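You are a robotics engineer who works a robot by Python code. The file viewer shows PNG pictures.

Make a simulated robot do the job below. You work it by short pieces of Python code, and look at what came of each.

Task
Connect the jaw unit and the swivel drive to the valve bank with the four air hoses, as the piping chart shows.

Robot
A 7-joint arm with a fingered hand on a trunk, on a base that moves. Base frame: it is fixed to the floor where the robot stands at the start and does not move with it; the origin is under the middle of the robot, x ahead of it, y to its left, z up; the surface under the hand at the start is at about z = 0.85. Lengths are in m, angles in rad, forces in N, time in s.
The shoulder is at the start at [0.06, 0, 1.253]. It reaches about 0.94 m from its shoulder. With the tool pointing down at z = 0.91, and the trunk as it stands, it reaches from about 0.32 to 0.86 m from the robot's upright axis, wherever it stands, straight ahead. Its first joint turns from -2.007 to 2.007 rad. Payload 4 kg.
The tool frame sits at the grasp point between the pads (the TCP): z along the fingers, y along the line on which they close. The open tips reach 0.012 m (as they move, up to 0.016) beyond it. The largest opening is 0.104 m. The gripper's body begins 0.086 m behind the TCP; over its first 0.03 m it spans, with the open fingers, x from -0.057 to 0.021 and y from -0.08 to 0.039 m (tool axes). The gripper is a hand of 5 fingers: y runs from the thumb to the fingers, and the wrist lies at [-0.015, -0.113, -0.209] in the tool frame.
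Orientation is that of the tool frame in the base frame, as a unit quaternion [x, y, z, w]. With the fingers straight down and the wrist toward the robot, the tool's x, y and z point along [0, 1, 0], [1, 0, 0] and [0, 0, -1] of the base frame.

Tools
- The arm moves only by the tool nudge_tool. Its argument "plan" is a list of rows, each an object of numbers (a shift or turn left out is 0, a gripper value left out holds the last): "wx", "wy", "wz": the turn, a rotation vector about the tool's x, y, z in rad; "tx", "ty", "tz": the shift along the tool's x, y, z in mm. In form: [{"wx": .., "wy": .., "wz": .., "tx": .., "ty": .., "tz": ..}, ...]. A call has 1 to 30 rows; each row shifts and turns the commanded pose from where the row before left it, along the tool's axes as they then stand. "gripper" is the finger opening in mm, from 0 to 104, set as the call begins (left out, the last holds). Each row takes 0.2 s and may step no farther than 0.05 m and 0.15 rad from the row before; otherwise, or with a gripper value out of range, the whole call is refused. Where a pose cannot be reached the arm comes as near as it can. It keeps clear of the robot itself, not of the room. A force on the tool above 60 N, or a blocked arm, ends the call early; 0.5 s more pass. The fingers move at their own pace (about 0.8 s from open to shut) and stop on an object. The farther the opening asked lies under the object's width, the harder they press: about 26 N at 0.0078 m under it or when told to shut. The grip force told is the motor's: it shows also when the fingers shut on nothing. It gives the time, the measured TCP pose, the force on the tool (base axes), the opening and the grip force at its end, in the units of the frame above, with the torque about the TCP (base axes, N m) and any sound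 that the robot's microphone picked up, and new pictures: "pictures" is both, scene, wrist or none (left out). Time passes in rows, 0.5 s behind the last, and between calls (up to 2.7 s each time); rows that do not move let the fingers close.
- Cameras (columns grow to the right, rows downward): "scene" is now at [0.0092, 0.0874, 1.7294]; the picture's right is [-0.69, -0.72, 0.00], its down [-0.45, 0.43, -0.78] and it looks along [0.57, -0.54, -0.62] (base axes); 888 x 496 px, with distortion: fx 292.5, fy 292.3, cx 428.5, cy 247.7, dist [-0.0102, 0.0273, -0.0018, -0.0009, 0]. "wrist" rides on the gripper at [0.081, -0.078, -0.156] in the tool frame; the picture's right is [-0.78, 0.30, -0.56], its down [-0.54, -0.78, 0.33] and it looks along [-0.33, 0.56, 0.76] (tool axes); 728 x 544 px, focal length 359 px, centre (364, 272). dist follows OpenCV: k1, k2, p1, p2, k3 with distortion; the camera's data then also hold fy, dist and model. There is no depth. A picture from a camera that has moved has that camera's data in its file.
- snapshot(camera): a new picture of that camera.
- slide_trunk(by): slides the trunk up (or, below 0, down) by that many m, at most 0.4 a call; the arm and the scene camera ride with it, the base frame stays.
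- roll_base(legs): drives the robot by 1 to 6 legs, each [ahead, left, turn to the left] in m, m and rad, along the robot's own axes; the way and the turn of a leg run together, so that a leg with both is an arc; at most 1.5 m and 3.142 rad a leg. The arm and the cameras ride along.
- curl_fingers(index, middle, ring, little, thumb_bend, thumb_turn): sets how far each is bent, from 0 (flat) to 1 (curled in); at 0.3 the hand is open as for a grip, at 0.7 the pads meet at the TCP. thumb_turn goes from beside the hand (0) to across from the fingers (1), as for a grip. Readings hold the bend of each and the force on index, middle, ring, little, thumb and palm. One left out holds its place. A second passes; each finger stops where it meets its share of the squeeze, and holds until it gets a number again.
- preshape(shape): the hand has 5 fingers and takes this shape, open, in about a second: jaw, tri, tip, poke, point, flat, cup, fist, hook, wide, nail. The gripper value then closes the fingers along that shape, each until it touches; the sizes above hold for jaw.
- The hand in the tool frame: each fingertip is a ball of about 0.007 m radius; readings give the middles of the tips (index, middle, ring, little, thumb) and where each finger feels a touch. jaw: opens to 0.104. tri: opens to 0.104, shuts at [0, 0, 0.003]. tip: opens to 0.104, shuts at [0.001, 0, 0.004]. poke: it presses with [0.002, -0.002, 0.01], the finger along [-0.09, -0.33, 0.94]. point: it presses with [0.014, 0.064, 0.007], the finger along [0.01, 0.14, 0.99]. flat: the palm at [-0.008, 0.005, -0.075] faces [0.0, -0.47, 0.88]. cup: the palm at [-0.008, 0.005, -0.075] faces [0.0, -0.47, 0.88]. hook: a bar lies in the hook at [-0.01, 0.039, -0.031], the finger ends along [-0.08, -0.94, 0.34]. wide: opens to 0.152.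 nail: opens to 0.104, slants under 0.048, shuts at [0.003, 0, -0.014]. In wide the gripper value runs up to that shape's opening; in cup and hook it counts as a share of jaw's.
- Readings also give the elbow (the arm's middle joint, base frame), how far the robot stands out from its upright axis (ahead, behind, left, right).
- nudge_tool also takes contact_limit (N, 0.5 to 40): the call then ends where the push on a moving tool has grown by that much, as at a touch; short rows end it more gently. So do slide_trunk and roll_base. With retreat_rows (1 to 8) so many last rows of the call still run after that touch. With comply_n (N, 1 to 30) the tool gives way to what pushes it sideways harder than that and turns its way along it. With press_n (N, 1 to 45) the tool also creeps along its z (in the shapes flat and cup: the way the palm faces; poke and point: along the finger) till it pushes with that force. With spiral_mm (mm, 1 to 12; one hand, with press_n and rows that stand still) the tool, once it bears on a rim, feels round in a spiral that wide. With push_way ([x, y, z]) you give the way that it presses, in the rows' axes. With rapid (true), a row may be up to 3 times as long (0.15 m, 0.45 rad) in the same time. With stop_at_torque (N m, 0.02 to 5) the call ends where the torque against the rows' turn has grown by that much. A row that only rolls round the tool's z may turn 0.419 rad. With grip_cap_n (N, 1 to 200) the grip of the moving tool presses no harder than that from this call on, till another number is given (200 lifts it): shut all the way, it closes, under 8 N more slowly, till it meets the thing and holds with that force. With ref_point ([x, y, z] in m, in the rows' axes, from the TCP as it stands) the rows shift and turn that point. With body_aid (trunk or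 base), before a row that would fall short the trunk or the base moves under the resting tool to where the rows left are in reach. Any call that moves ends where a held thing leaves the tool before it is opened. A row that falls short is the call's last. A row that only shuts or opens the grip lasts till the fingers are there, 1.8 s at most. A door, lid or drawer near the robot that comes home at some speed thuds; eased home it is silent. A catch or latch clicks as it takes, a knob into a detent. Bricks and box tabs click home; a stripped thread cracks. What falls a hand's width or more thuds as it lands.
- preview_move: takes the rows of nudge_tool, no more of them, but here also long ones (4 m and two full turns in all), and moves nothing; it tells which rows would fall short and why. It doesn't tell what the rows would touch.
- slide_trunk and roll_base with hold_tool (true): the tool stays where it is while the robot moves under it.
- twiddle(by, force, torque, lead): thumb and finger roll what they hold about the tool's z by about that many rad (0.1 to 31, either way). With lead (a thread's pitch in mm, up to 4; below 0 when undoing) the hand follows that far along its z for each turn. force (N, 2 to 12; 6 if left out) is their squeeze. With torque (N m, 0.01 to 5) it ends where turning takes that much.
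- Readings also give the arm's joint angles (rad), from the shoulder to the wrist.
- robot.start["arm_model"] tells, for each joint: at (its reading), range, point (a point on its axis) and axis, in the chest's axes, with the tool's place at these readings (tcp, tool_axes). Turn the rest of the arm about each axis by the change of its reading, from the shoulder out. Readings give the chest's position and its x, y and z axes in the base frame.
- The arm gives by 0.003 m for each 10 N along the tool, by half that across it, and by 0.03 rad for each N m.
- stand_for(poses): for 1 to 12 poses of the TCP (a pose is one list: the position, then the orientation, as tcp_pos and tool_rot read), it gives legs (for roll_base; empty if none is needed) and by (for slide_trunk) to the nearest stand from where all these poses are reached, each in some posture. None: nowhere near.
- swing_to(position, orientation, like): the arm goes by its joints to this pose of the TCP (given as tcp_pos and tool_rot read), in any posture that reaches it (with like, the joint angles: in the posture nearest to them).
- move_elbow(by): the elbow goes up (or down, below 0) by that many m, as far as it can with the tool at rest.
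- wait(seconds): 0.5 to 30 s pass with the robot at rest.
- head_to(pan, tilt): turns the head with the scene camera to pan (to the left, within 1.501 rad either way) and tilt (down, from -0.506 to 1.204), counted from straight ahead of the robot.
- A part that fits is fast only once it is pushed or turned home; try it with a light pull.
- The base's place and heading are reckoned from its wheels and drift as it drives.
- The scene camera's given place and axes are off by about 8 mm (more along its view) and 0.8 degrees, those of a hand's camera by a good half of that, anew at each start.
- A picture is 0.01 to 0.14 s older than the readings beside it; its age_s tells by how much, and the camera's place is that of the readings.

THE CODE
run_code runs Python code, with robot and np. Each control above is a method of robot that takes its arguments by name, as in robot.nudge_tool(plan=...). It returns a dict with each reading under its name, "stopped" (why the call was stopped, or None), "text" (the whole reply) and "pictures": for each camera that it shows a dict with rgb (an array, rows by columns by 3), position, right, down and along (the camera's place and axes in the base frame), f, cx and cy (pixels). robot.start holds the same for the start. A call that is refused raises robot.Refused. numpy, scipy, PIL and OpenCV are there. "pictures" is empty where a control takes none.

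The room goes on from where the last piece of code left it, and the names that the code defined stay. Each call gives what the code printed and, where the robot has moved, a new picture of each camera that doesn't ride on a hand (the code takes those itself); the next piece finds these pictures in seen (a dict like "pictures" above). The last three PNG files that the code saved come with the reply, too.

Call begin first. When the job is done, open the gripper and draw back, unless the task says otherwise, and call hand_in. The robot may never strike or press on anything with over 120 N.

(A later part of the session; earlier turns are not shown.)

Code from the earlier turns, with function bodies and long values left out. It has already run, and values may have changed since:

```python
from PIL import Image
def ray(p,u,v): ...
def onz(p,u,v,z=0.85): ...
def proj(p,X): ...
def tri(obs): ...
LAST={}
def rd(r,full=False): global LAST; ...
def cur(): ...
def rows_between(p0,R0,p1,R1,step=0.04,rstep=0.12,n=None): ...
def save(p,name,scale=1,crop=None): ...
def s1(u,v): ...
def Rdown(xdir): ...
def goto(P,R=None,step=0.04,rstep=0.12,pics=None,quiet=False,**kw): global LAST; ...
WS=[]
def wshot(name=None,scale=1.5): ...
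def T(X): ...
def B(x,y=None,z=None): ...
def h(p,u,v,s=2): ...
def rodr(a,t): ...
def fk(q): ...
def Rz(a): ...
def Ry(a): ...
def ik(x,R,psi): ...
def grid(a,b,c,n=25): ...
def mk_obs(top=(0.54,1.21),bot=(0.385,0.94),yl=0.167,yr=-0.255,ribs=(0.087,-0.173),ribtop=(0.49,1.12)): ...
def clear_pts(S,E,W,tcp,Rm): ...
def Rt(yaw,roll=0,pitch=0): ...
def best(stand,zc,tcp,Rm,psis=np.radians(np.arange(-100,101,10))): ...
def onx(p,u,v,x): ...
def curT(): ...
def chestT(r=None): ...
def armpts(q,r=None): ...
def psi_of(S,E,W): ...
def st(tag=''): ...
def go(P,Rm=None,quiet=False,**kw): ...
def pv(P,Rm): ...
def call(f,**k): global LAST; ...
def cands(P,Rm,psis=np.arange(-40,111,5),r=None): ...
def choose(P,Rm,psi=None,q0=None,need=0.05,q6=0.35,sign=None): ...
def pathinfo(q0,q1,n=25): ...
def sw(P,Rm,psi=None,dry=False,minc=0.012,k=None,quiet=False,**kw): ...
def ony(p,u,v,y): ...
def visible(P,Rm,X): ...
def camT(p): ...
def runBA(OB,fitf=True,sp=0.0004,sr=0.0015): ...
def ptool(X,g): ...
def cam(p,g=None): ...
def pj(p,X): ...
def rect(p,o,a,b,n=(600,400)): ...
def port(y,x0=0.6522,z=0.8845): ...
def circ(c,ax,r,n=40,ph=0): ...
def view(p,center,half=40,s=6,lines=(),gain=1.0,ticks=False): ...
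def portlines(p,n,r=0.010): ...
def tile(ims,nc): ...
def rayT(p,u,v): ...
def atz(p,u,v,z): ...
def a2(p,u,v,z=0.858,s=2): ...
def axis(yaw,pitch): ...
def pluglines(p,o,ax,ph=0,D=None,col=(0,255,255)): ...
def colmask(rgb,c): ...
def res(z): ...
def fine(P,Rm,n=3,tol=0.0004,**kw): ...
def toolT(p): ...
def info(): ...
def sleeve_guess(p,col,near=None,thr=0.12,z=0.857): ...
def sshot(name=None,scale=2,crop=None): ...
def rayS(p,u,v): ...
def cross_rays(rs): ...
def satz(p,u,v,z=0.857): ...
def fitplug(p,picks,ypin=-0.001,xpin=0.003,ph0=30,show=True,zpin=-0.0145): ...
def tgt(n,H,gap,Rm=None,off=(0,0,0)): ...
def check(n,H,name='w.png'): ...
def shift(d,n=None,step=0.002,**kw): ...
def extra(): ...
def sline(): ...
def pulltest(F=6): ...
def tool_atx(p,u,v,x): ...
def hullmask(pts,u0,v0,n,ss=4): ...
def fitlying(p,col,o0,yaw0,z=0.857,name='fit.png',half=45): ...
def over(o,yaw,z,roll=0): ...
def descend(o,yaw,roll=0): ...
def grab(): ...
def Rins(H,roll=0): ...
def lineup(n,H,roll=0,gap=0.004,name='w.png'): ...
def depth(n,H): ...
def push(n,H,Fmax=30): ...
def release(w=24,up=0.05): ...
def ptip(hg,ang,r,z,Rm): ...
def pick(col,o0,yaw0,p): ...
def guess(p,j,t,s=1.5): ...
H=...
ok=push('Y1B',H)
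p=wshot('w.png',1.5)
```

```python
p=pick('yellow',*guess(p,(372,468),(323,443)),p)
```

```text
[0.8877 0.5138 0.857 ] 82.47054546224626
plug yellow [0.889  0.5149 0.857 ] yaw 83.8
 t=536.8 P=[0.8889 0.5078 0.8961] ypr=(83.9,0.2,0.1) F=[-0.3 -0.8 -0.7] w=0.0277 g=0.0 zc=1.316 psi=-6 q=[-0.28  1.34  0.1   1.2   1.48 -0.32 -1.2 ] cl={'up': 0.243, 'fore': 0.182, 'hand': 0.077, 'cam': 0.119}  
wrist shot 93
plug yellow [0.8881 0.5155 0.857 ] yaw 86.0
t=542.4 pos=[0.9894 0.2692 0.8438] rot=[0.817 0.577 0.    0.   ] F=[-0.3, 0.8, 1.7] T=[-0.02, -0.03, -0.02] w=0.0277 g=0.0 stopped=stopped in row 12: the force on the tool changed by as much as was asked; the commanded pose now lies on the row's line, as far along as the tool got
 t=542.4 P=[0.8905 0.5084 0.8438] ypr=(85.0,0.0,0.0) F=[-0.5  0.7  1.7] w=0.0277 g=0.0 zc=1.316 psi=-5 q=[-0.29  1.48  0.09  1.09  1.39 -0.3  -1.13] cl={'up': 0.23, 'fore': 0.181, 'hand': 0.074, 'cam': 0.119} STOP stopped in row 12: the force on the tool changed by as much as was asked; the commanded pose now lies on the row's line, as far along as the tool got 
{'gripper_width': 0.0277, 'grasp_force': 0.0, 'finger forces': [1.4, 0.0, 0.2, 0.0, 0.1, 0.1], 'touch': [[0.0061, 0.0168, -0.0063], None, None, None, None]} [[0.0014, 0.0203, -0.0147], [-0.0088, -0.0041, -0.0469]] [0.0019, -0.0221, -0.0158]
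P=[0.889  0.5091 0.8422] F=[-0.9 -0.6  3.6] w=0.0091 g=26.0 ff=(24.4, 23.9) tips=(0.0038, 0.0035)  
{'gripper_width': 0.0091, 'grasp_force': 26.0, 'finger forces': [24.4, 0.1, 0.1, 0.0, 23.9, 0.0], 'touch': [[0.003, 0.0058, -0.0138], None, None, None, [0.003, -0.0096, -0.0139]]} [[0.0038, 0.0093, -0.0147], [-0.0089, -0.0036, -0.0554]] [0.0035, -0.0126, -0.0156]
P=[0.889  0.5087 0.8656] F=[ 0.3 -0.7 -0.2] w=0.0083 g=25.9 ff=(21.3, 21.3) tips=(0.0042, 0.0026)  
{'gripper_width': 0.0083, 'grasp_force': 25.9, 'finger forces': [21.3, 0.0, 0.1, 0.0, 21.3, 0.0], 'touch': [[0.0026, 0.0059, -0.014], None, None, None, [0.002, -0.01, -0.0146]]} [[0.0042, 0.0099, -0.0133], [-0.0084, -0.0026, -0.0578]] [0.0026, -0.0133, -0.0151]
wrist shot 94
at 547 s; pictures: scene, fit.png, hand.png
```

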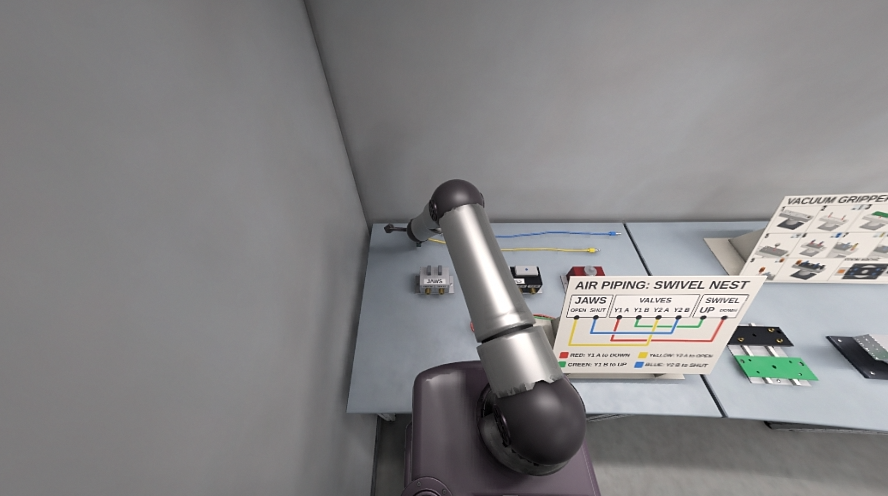

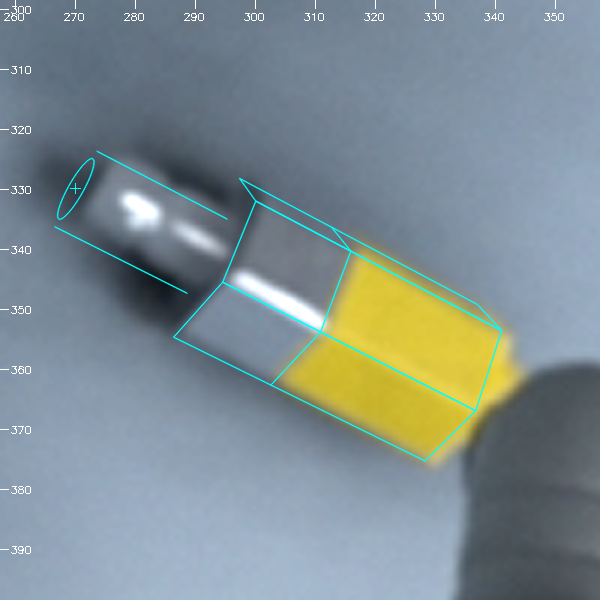

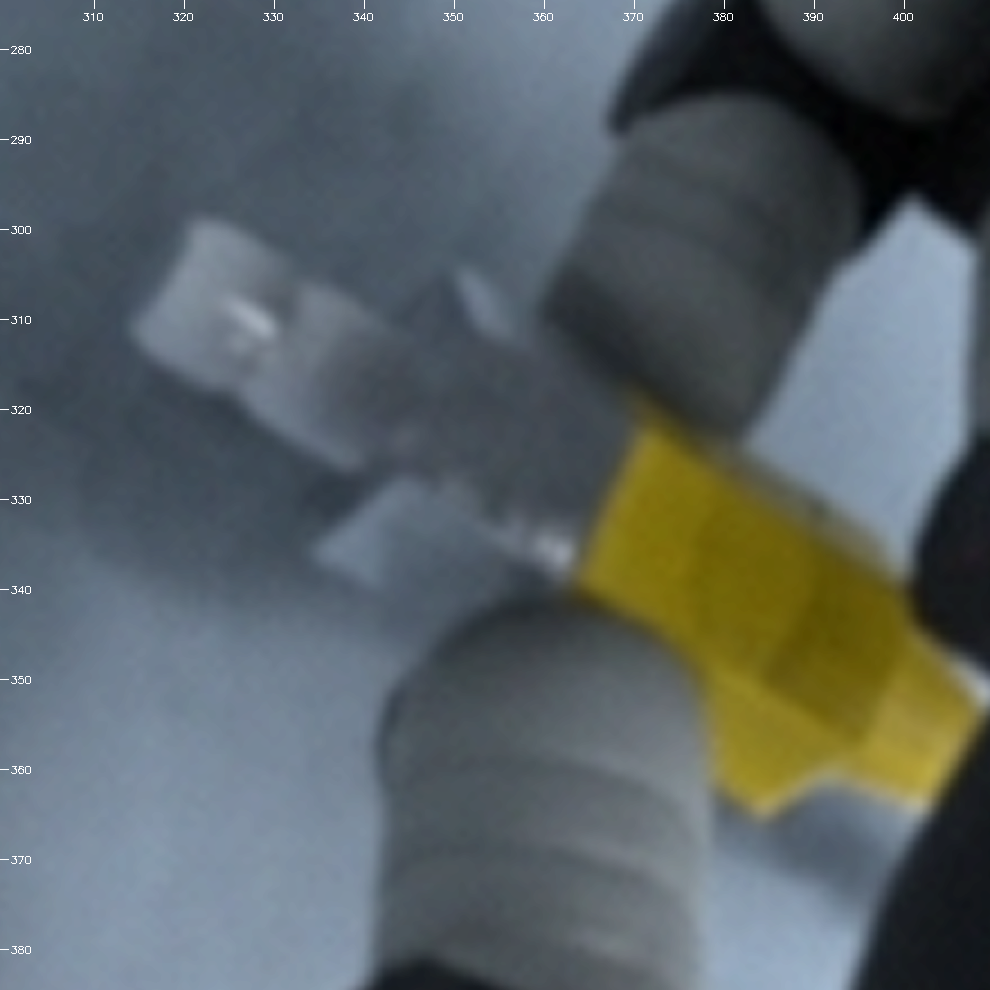

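```python
import inspect
print(sline() if callable(sline) else '')
```

```text
P=[0.889  0.5087 0.8656] F=[ 0.3 -0.7 -0.2] w=0.0083 g=25.9 ff=(21.3, 21.3) tips=(0.0042, 0.0026)  
None
at 547 s; pictures: none, as the robot has not moved
```

```python
st();info()
sshot('s.png',2);wshot('w.png',1.3)
```

```text
t=546.6 P=[0.889  0.5087 0.8656] ypr=(85.0,0.0,0.0) F=[ 0.3 -0.7 -0.2] w=0.0083 g=25.9 zc=1.316 psi=-6 q=[-0.28  1.42  0.09  1.14  1.42 -0.3  -1.16] cl={'up': 0.236, 'fore': 0.18, 'hand': 0.075, 'cam': 0.119}  
{'gripper_width': 0.0083, 'grasp_force': 25.9, 'finger forces': [21.3, 0.0, 0.1, 0.0, 21.3, 0.0], 'touch': [[0.0026, 0.0059, -0.014], None, None, None, [0.002, -0.01, -0.0146]]} [[0.0042, 0.0099, -0.0133], [-0.0084, -0.0026, -0.0578]] [0.0026, -0.0133, -0.0151]
wrist shot 95
at 547 s; pictures: s.png, w.png
```

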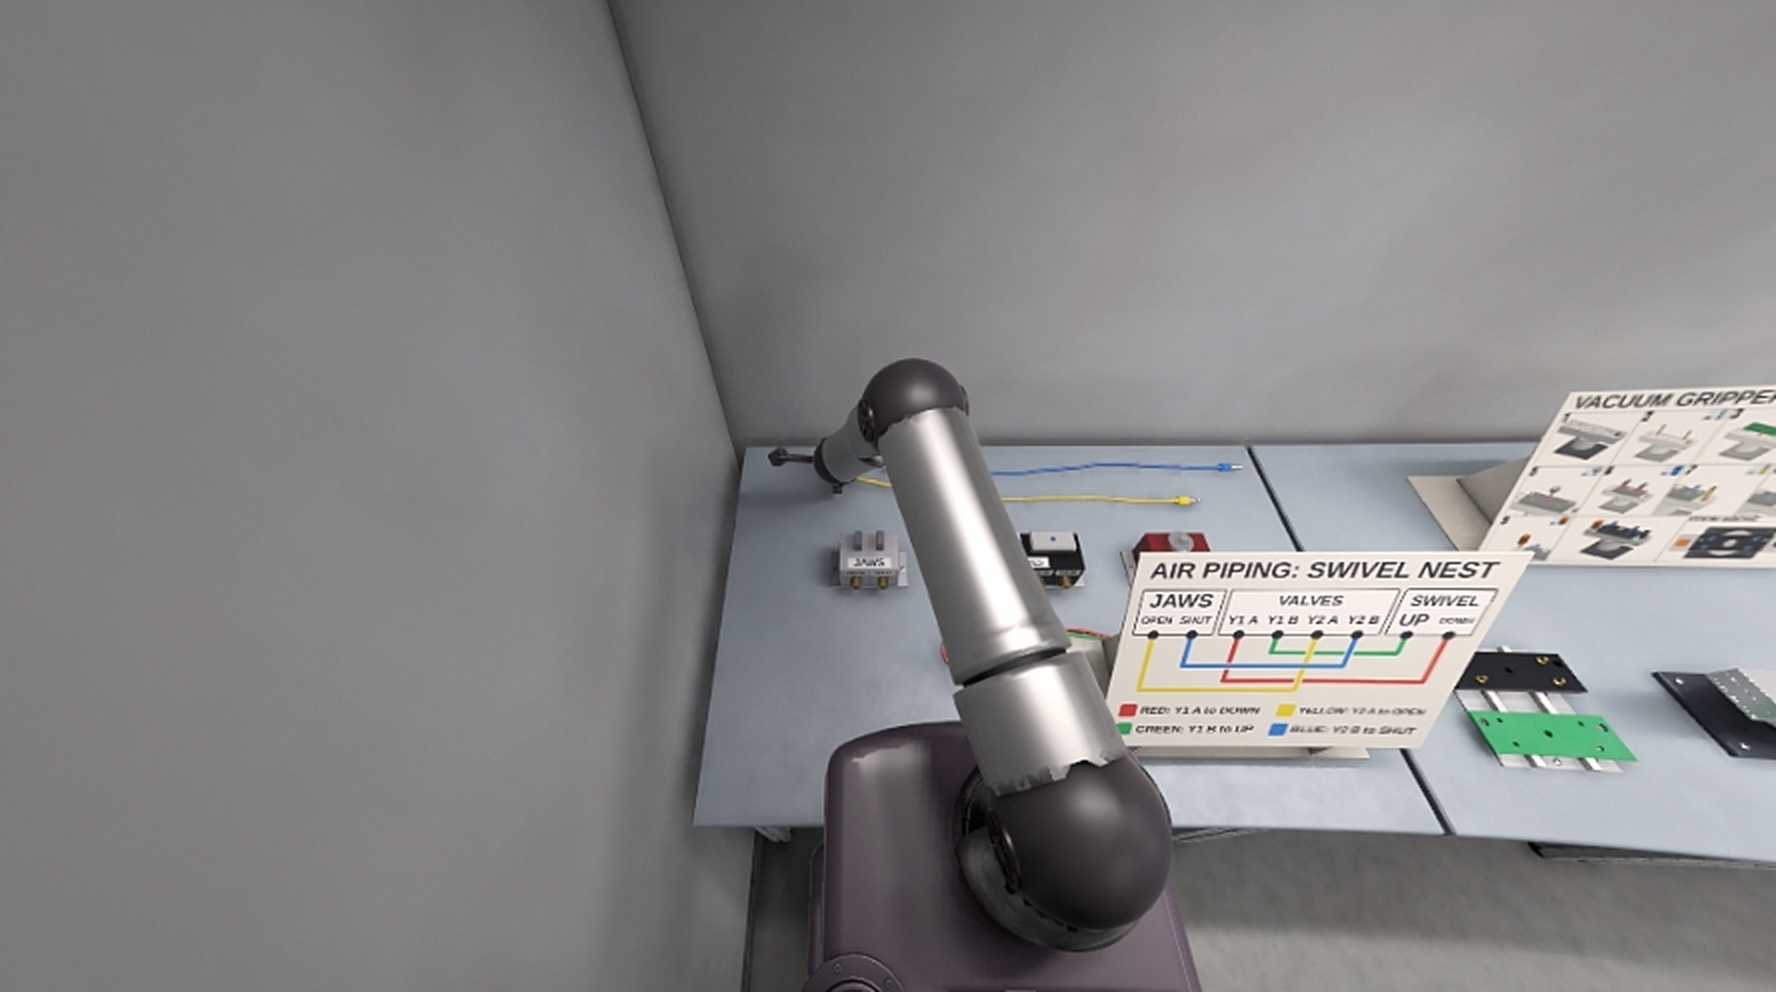

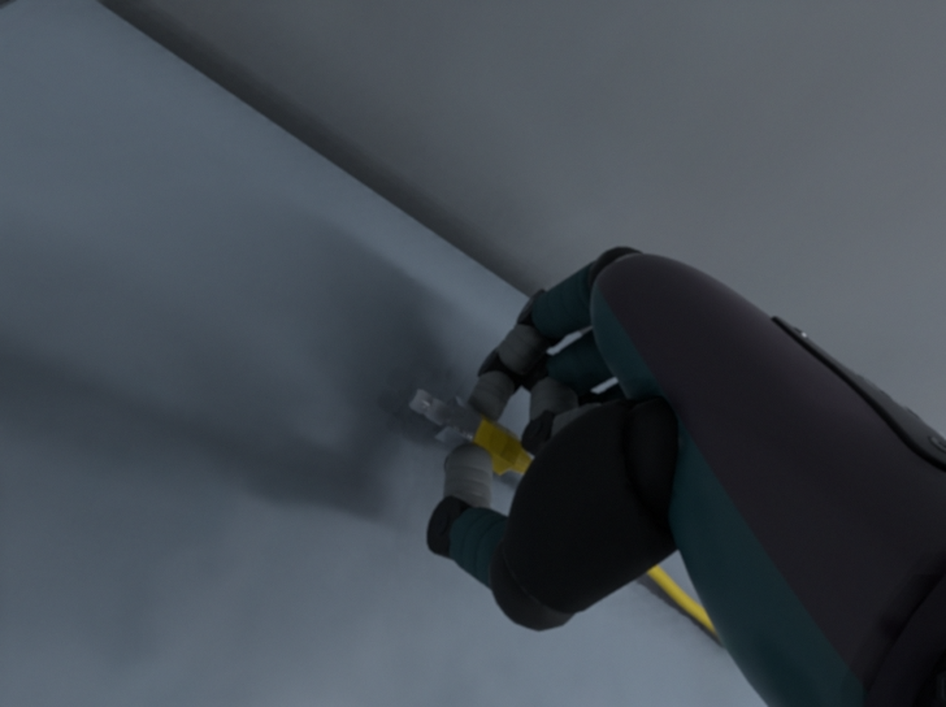

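```python
go((0.87,0.49,0.91),Rt(86),step=0.012,contact_limit=8)
go((0.83,0.43,0.97),Rt(88),step=0.015)
sw((0.83,0.38,1.12),Rt(90),psi=0,q6=0)
go((0.83,0.33,1.25),Rt(90),step=0.02)
info()
sshot('s.png',2,None)
```

```text
t=549.1 P=[0.8691 0.4912 0.9097] ypr=(85.9,0.0,0.0) F=[-0.2 -0.4 -0.7] w=0.0082 g=26.1 zc=1.316 psi=-5 q=[-0.26  1.27  0.09  1.34  1.25 -0.29 -1.01] cl={'up': 0.248, 'fore': 0.201, 'hand': 0.095, 'cam': 0.137}  
 t=551.1 P=[0.8306 0.4295 0.9701] ypr=(88.0,0.0,0.0) F=[-0.7  0.3 -0.4] w=0.0082 g=26.1 zc=1.316 psi=-10 q=[-0.06  1.05  0.19  1.64  0.91 -0.31 -0.84] cl={'up': 0.253, 'fore': 0.231, 'hand': 0.131, 'cam': 0.202}  
plan psi 0 [-0.09  0.67  0.    1.74 -0.5   0.1   0.56] {'up': 0.253, 'fore': 0.231, 'hand': 0.113, 'cam': 0.201} zmin 0.971 dev [0.015 0.03  0.008]
 t=553.7 P=[0.8304 0.379  1.1198] ypr=(90.1,-0.2,-0.1) F=[ 0.3  0.3 -0.2] w=0.0082 g=26.0 zc=1.317 psi=0 q=[-0.09  0.67 -0.01  1.74 -0.45  0.1   0.52] cl={'up': 0.295, 'fore': 0.239, 'hand': 0.129, 'cam': 0.217}  
 t=555.6 P=[0.829  0.3279 1.2508] ypr=(90.2,0.3,-0.0) F=[-0.4 -0.  -0.7] w=0.0081 g=26.2 zc=1.317 psi=-9 q=[ 0.3   0.45  0.35  1.66 -0.3   0.42  0.2 ] cl={'up': 0.301, 'fore': 0.24, 'hand': 0.131, 'cam': 0.219}  
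{'gripper_width': 0.0081, 'grasp_force': 26.2, 'finger forces': [21.1, 0.0, 0.0, 0.0, 21.1, 0.0], 'touch': [[0.0025, 0.006, -0.0136], None, None, None, [0.003, -0.0074, -0.0134]]} [[0.003, 0.0097, -0.0147], [-0.0084, -0.0026, -0.0578]] [0.0028, -0.0127, -0.0155]
at 556 s; pictures: scene, s.png
```

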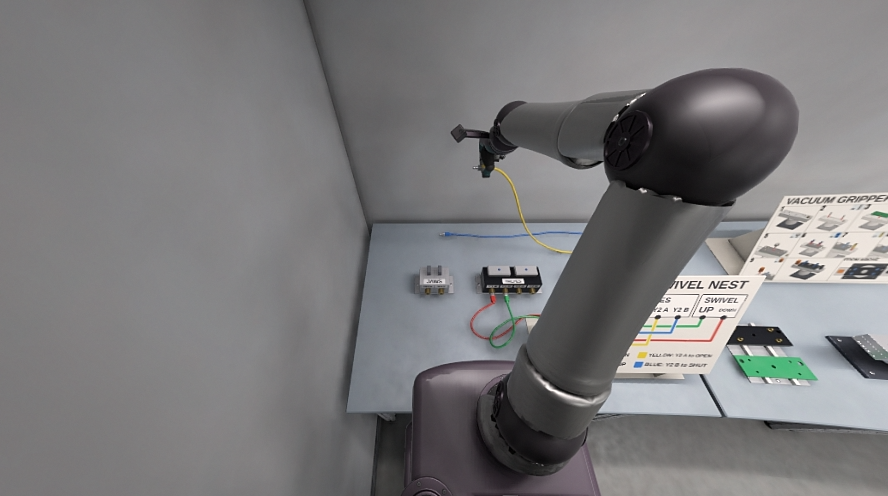

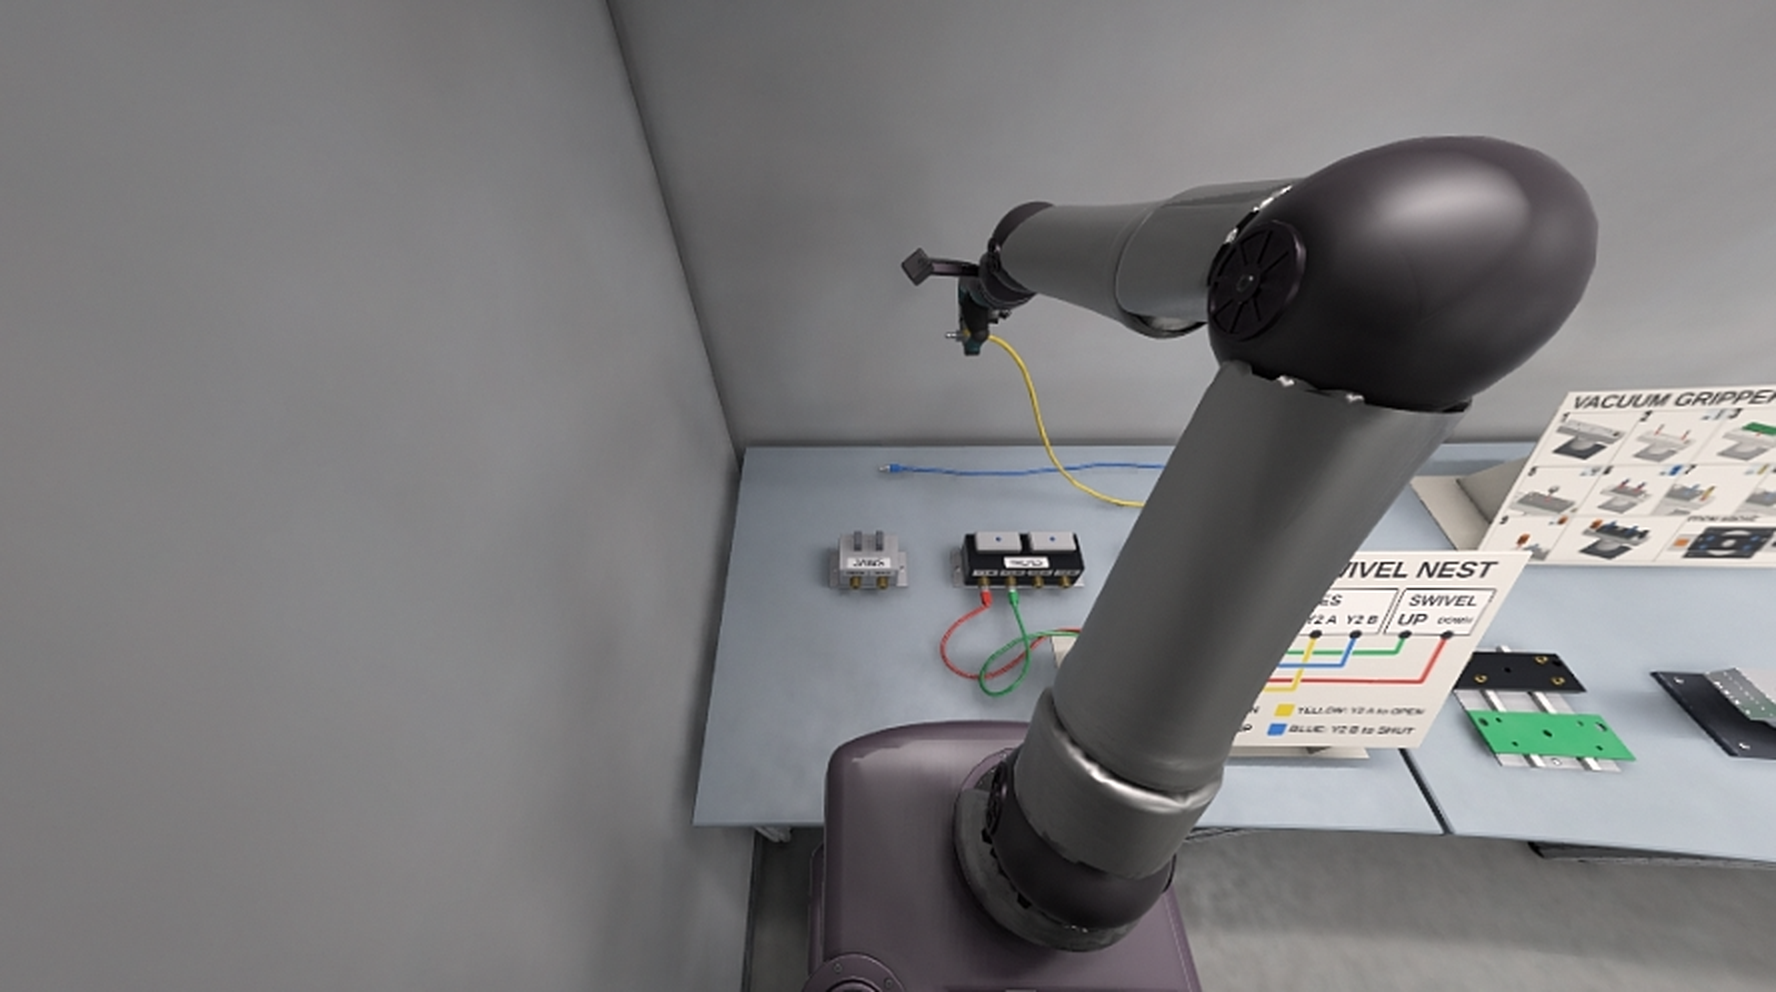

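```python
call('slide_trunk',by=round(1.385-LAST['chest position'][2],3));st()
go((0.81,0.28,1.46),Rt(90),step=0.02)
go((0.83,0.30,1.55),Rt(90),step=0.02)
for P,y in [((0.86,0.40,1.52),60),((0.86,0.38,1.52),30),((0.86,0.36,1.50),0),((0.76,0.38,1.36),30),((0.68,0.37,1.27),30)]:
    cs=cands(P,Rt(y))
    print(P,y,[(int(k['psi']),round(k['mg'],2),round(k['q'][5],2),round(k['q'][4],2)) for k in cs if k['mg']>0.15 and k['psi']%20==0])
sshot('s.png',2,None)
```

```text
t=557.5 P=[0.8278 0.3281 1.3185] ypr=(90.2,0.3,-0.0) F=[-0.5  0.4  0. ] w=0.0081 g=26.1 zc=1.382 psi=-9 q=[ 0.31  0.45  0.37  1.66 -0.32  0.43  0.21] cl={'up': 0.329, 'fore': 0.238, 'hand': 0.132, 'cam': 0.22}  
 t=559.8 P=[0.8124 0.2803 1.4619] ypr=(89.5,-0.2,-0.1) F=[-0.4 -0.9 -0.2] w=0.0083 g=26.1 zc=1.382 psi=-9 q=[ 0.51  0.28  0.48  1.45 -0.11  0.79 -0.04] cl={'up': 0.329, 'fore': 0.256, 'hand': 0.148, 'cam': 0.235}  
 t=561.7 P=[0.8294 0.2997 1.5481] ypr=(90.3,0.2,0.5) F=[ 0.3  1.4 -0.6] w=0.0082 g=26.3 zc=1.385 psi=-12 q=[ 0.45  0.32  0.52  1.17 -0.17  1.03  0.02] cl={'up': 0.331, 'fore': 0.243, 'hand': 0.131, 'cam': 0.22}  
(0.86, 0.4, 1.52) 60 [(-40, np.float64(0.57), np.float64(1.44), np.float64(-1.14)), (-40, np.float64(0.57), np.float64(-1.44), np.float64(2.01)), (-20, np.float64(0.71), np.float64(1.3), np.float64(-0.81)), (-20, np.float64(0.53), np.float64(-1.3), np.float64(2.33)), (0, np.float64(0.77), np.float64(1.2), np.float64(-0.46)), (0, np.float64(0.18), np.float64(-1.2), np.float64(2.68)), (20, np.float64(0.82), np.float64(1.15), np.float64(-0.09)), (40, np.float64(0.84), np.float64(1.17), np.float64(0.29)), (60, np.float64(0.76), np.float64(1.25), np.float64(0.66)), (60, np.float64(0.16), np.float64(-1.25), np.float64(-2.49)), (80, np.float64(0.64), np.float64(1.37), np.float64(0.99)), (100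, np.float64(0.48), np.float64(1.53), np.float64(1.31))]
(0.86, 0.38, 1.52) 30 [(-40, np.float64(0.24), np.float64(1.77), np.float64(-1.25)), (-40, np.float64(0.24), np.float64(-1.77), np.float64(1.89)), (-20, np.float64(0.36), np.float64(1.64), np.float64(-0.94)), (-20, np.float64(0.36), np.float64(-1.64), np.float64(2.2)), (0, np.float64(0.46), np.float64(1.55), np.float64(-0.62)), (0, np.float64(0.34), np.float64(-1.55), np.float64(2.52)), (20, np.float64(0.52), np.float64(1.49), np.float64(-0.29)), (40, np.float64(0.54), np.float64(1.47), np.float64(0.04)), (60, np.float64(0.51), np.float64(1.5), np.float64(0.37)), (80, np.float64(0.44), np.float64(1.57), np.float64(0.7)), (80, np.float64(0.42), np.float64(-1.57), np.float64(-2.44)), (100, np.float64(0.33), np.float64(1.67), np.float64(1.02)), (100, np.float64(0.33), np.float64(-1.67), np.float64(-2.12))]
(0.86, 0.36, 1.5) 0 []
(0.76, 0.38, 1.36) 30 [(-40, np.float64(0.46), np.float64(1.55), np.float64(-1.27)), (-40, np.float64(0.46), np.float64(-1.55), np.float64(1.87)), (-20, np.float64(0.69), np.float64(1.32), np.float64(-1.01)), (-20, np.float64(0.69), np.float64(-1.32), np.float64(2.13)), (0, np.float64(0.69), np.float64(1.13), np.float64(-0.71)), (0, np.float64(0.43), np.float64(-1.13), np.float64(2.43)), (20, np.float64(0.79), np.float64(1.0), np.float64(-0.35)), (40, np.float64(0.8), np.float64(0.96), np.float64(0.06)), (60, np.float64(0.73), np.float64(1.03), np.float64(0.46)), (60, np.float64(0.19), np.float64(-1.03), np.float64(-2.68)), (80, np.float64(0.75), np.float64(1.18), np.float64(0.81)), (80, np.float64(0.48), np.float64(-1.18), np.float64(-2.33)), (100, np.float64(0.59), np.float64(1.38), np.float64(1.1)), (100, np.float64(0.33), np.float64(-1.38), np.float64(-2.04))]
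(0.68, 0.37, 1.27) 30 [(-40, np.float64(0.57), np.float64(1.44), np.float64(-1.35)), (-40, np.float64(0.57), np.float64(-1.44), np.float64(1.79)), (-20, np.float64(0.67), np.float64(1.16), np.float64(-1.13)), (-20, np.float64(0.67), np.float64(-1.16), np.float64(2.01)), (0, np.float64(0.64), np.float64(0.92), np.float64(-0.85)), (0, np.float64(0.57), np.float64(-0.92), np.float64(2.29)), (20, np.float64(0.67), np.float64(0.74), np.float64(-0.44)), (20, np.float64(0.16), np.float64(-0.74), np.float64(2.7)), (40, np.float64(0.61), np.float64(0.69), np.float64(0.09)), (60, np.float64(0.54), np.float64(0.79), np.float64(0.59)), (60, np.float64(0.31), np.float64(-0.79), np.float64(-2.55)), (80, np.float64(0.55), np.float64(0.99), np.float64(0.95)), (80, np.float64(0.4), np.float64(-0.99), np.float64(-2.19)), (100, np.float64(0.61), np.float64(1.25), np.float64(1.21)), (100, np.float64(0.25), np.float64(-1.25), np.float64(-1.93))]
at 562 s; pictures: scene, s.png
```

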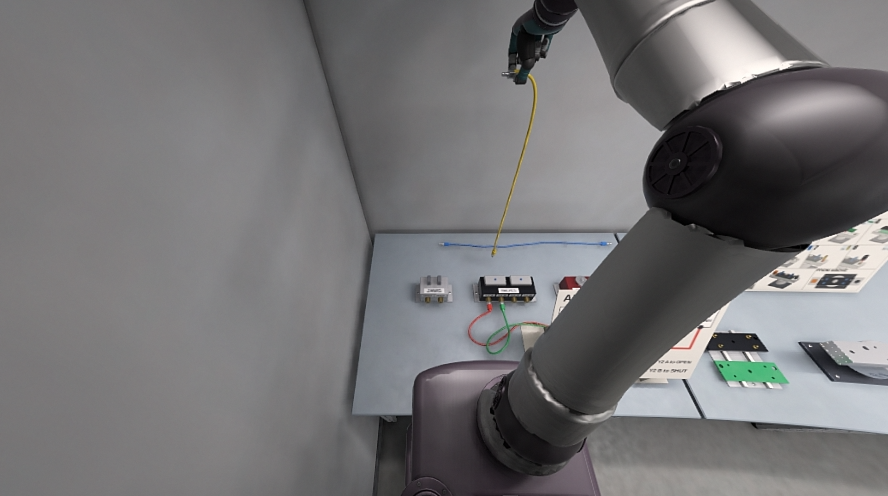

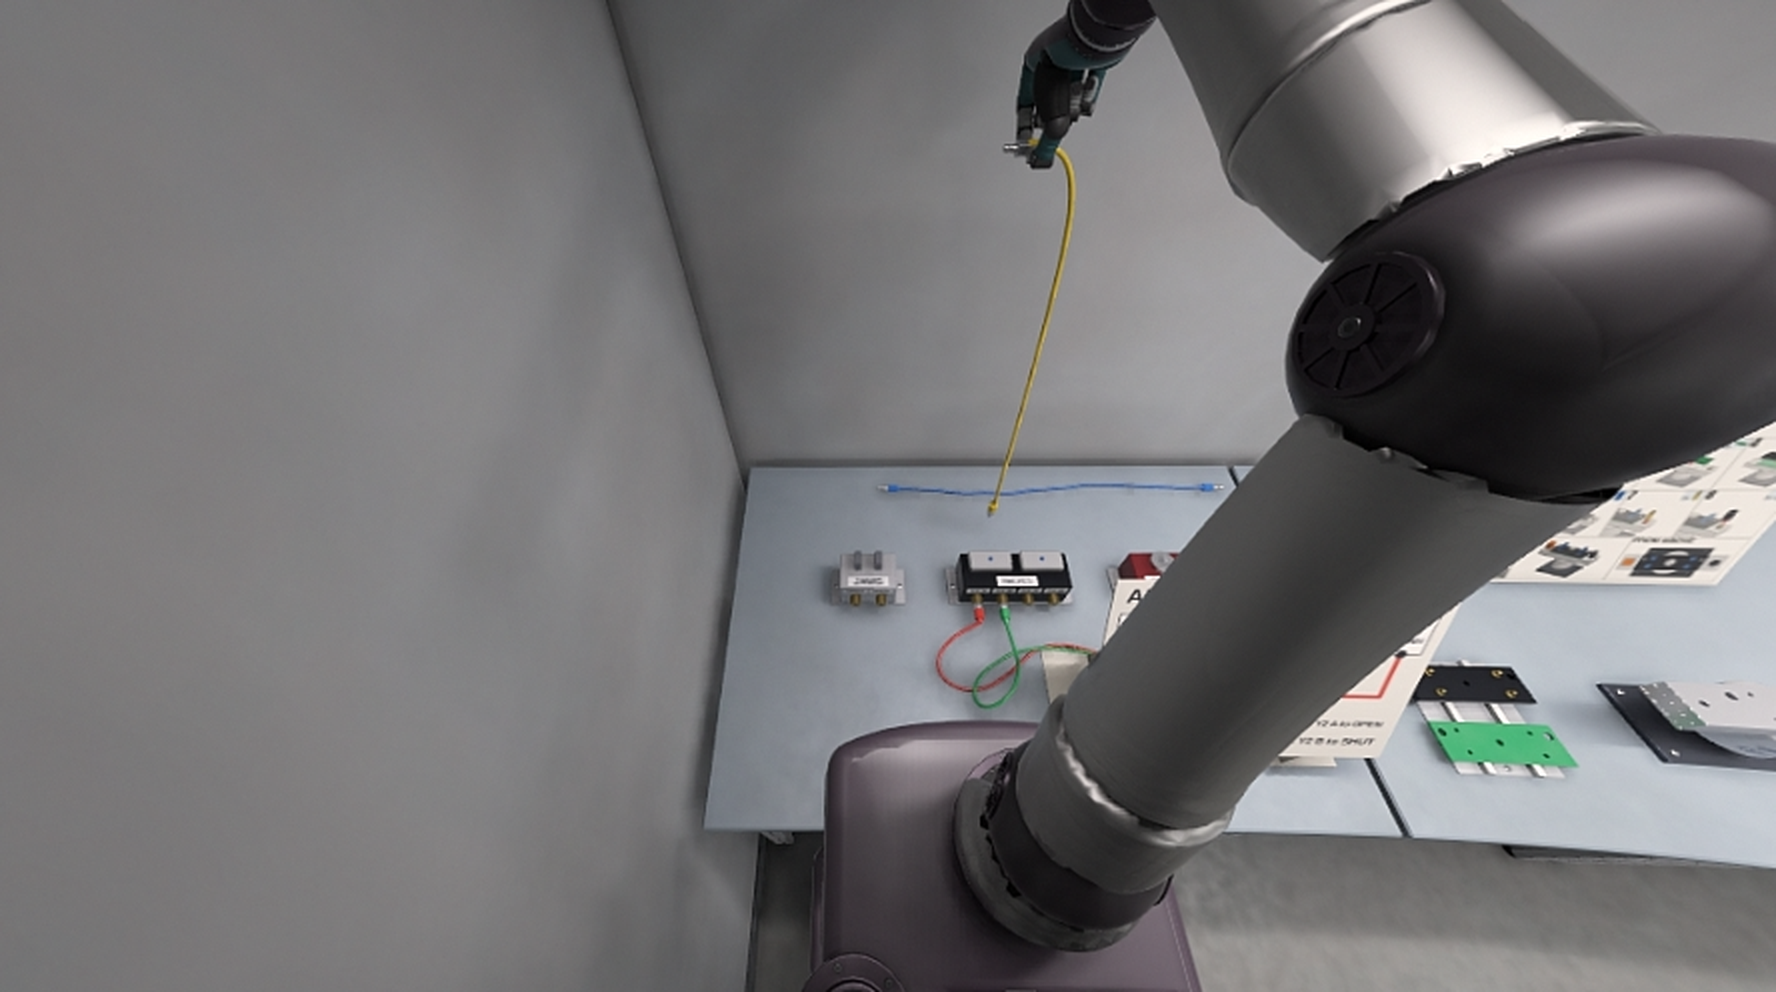

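```python
go((0.87,0.385,1.52),Rt(55),step=0.008,rstep=0.04)
call('wait',seconds=3)
go((0.86,0.385,1.475),Rt(52),step=0.008)
go((0.77,0.385,1.38),Rt(42),step=0.01)
sshot('s.png',3,(380,150,620,400))
```

```text
t=569.3 P=[0.8693 0.3852 1.5194] ypr=(54.7,-0.1,-0.0) F=[ 0.6 -0.5  0.9] w=0.0077 g=26.2 zc=1.385 psi=-9 q=[-0.07  0.5   0.28  0.97 -0.65  1.28  0.95] cl={'up': 0.331, 'fore': 0.188, 'hand': 0.112, 'cam': 0.117}  
 t=574.2 P=[0.8587 0.3865 1.4766] ypr=(52.1,-0.2,-0.1) F=[-0.3  0.2 -0.2] w=0.0077 g=25.7 zc=1.385 psi=-7 q=[-0.08  0.48  0.25  1.14 -0.67  1.2   1.08] cl={'up': 0.331, 'fore': 0.195, 'hand': 0.122, 'cam': 0.123}  
 t=577.8 P=[0.7713 0.3842 1.3793] ypr=(42.2,-0.2,0.1) F=[-1.1  0.  -0.3] w=0.0077 g=26.4 zc=1.385 psi=-4 q=[-0.17  0.33  0.18  1.62 -0.76  1.05  1.5 ] cl={'up': 0.331, 'fore': 0.24, 'hand': 0.209, 'cam': 0.191}
at 578 s; pictures: scene, s.png
```

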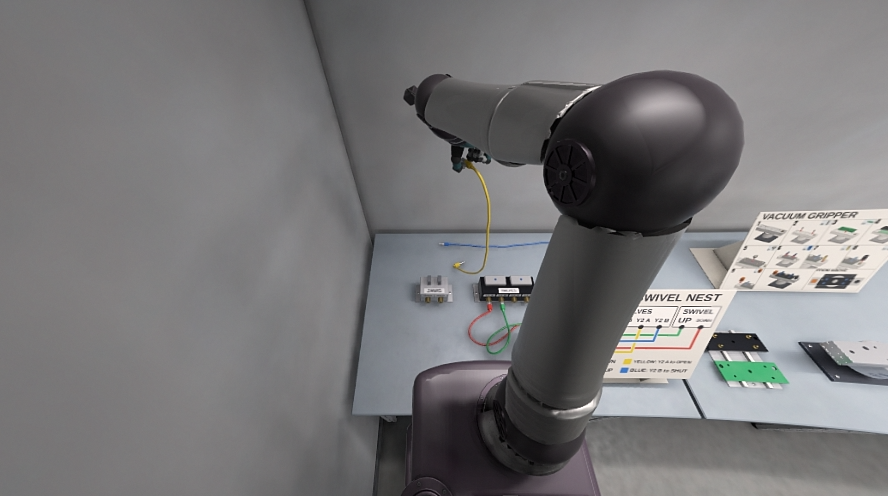

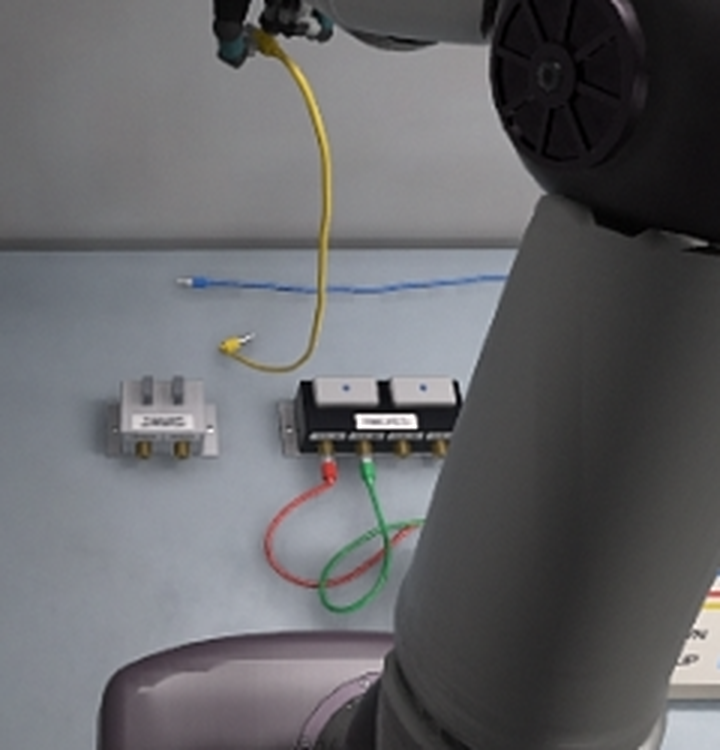

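```python
go((0.84,0.385,1.47),Rt(52),step=0.012)
go((0.905,0.39,1.505),Rt(60),step=0.008)
call('wait',seconds=3)
sshot('s0.png',3,(380,150,620,400))
go((0.85,0.39,1.468),Rt(55),step=0.008)
go((0.78,0.39,1.435),Rt(48),step=0.008)
sshot('s.png',3,(380,150,620,400))
```

```text
t=580.4 P=[0.8401 0.3833 1.4707] ypr=(52.1,0.3,0.1) F=[-0.6 -0.7 -0.5] w=0.0076 g=26.2 zc=1.384 psi=-7 q=[-0.07  0.41  0.25  1.24 -0.67  1.16  1.11] cl={'up': 0.331, 'fore': 0.216, 'hand': 0.142, 'cam': 0.142}  
 t=583.1 P=[0.9047 0.3912 1.505 ] ypr=(59.5,0.1,0.0) F=[ 0.4  0.7 -0.2] w=0.0076 g=25.8 zc=1.384 psi=-10 q=[-0.07  0.6   0.28  0.87 -0.64  1.24  0.86] cl={'up': 0.331, 'fore': 0.157, 'hand': 0.076, 'cam': 0.092}  
 t=589.5 P=[0.8491 0.3906 1.4679] ypr=(55.4,0.0,0.3) F=[-0.7  0.6 -1.3] w=0.0075 g=25.8 zc=1.384 psi=-7 q=[-0.08  0.44  0.24  1.22 -0.66  1.13  1.05] cl={'up': 0.331, 'fore': 0.209, 'hand': 0.132, 'cam': 0.14}  
 t=592.2 P=[0.7802 0.39   1.434 ] ypr=(48.0,-0.1,-0.4) F=[ 0.5 -0.5 -0.6] w=0.0075 g=26.2 zc=1.384 psi=-4 q=[-0.13  0.29  0.21  1.5  -0.69  1.1   1.29] cl={'up': 0.332, 'fore': 0.246, 'hand': 0.2, 'cam': 0.192}
at 593 s; pictures: scene, s0.png, s.png
```

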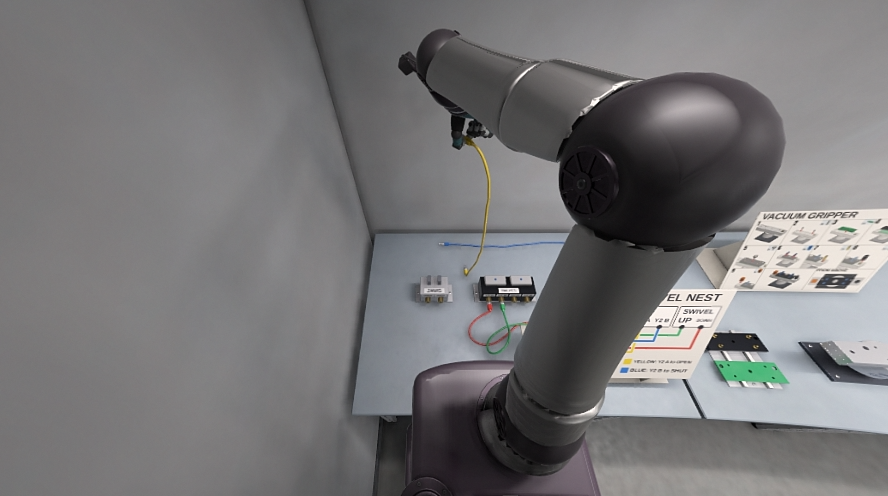

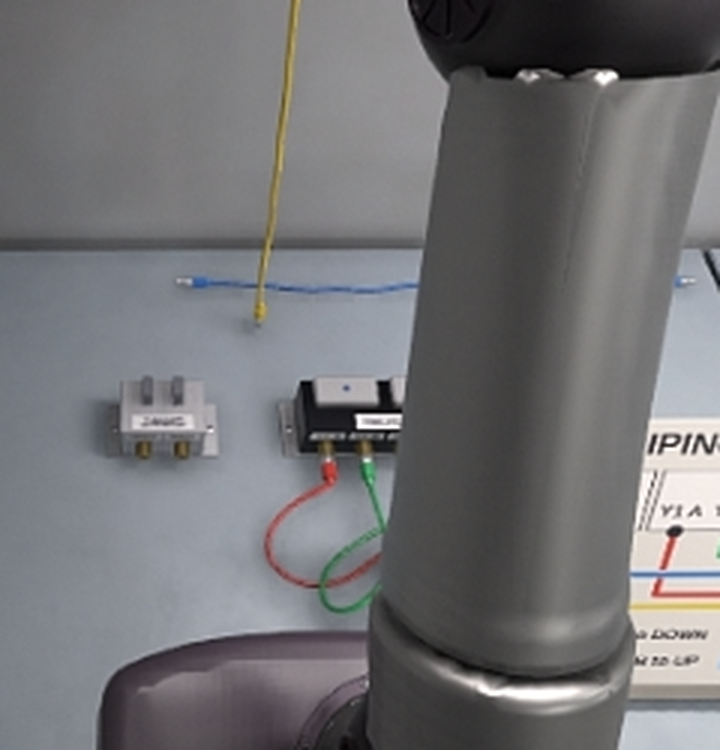

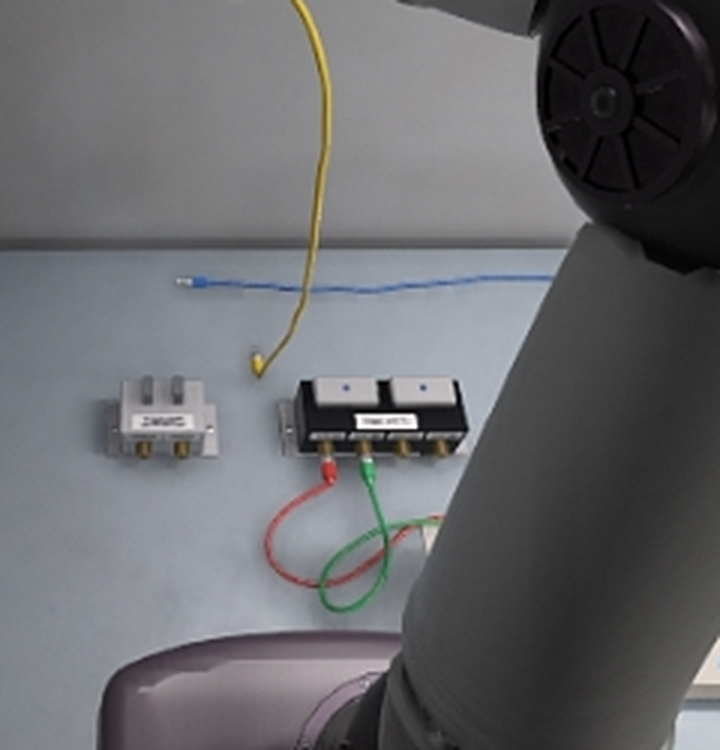

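```python
go((0.69,0.395,1.415),Rt(48),step=0.01)
sshot('s0.png',3,(380,150,620,400))
go((0.655,0.395,1.385),Rt(48),step=0.01)
call('slide_trunk',by=-0.06);st()
sshot('s.png',3,(380,150,620,400))
```

```text
t=595.0 P=[0.6891 0.3941 1.4151] ypr=(48.0,0.2,0.1) F=[-0.1 -0.9 -0.3] w=0.0075 g=25.8 zc=1.383 psi=-1 q=[-0.17  0.06  0.22  1.83 -0.69  1.05  1.41] cl={'up': 0.33, 'fore': 0.242, 'hand': 0.242, 'cam': 0.209}  
 t=597.0 P=[0.6556 0.3954 1.386 ] ypr=(48.0,0.2,0.1) F=[ 0.8 -0.3 -0.2] w=0.0075 g=26.1 zc=1.383 psi=-0 q=[-0.18  0.    0.24  1.97 -0.72  1.    1.5 ] cl={'up': 0.33, 'fore': 0.241, 'hand': 0.241, 'cam': 0.207}  
 t=598.4 P=[0.6562 0.3943 1.3251] ypr=(47.9,0.1,0.1) F=[ 0.1 -0.2 -0.7] w=0.0075 g=25.9 zc=1.325 psi=-0 q=[-0.07  0.01  0.36  1.97 -0.72  1.    1.5 ] cl={'up': 0.305, 'fore': 0.241, 'hand': 0.241, 'cam': 0.208}
at 599 s; pictures: scene, s0.png, s.png
```

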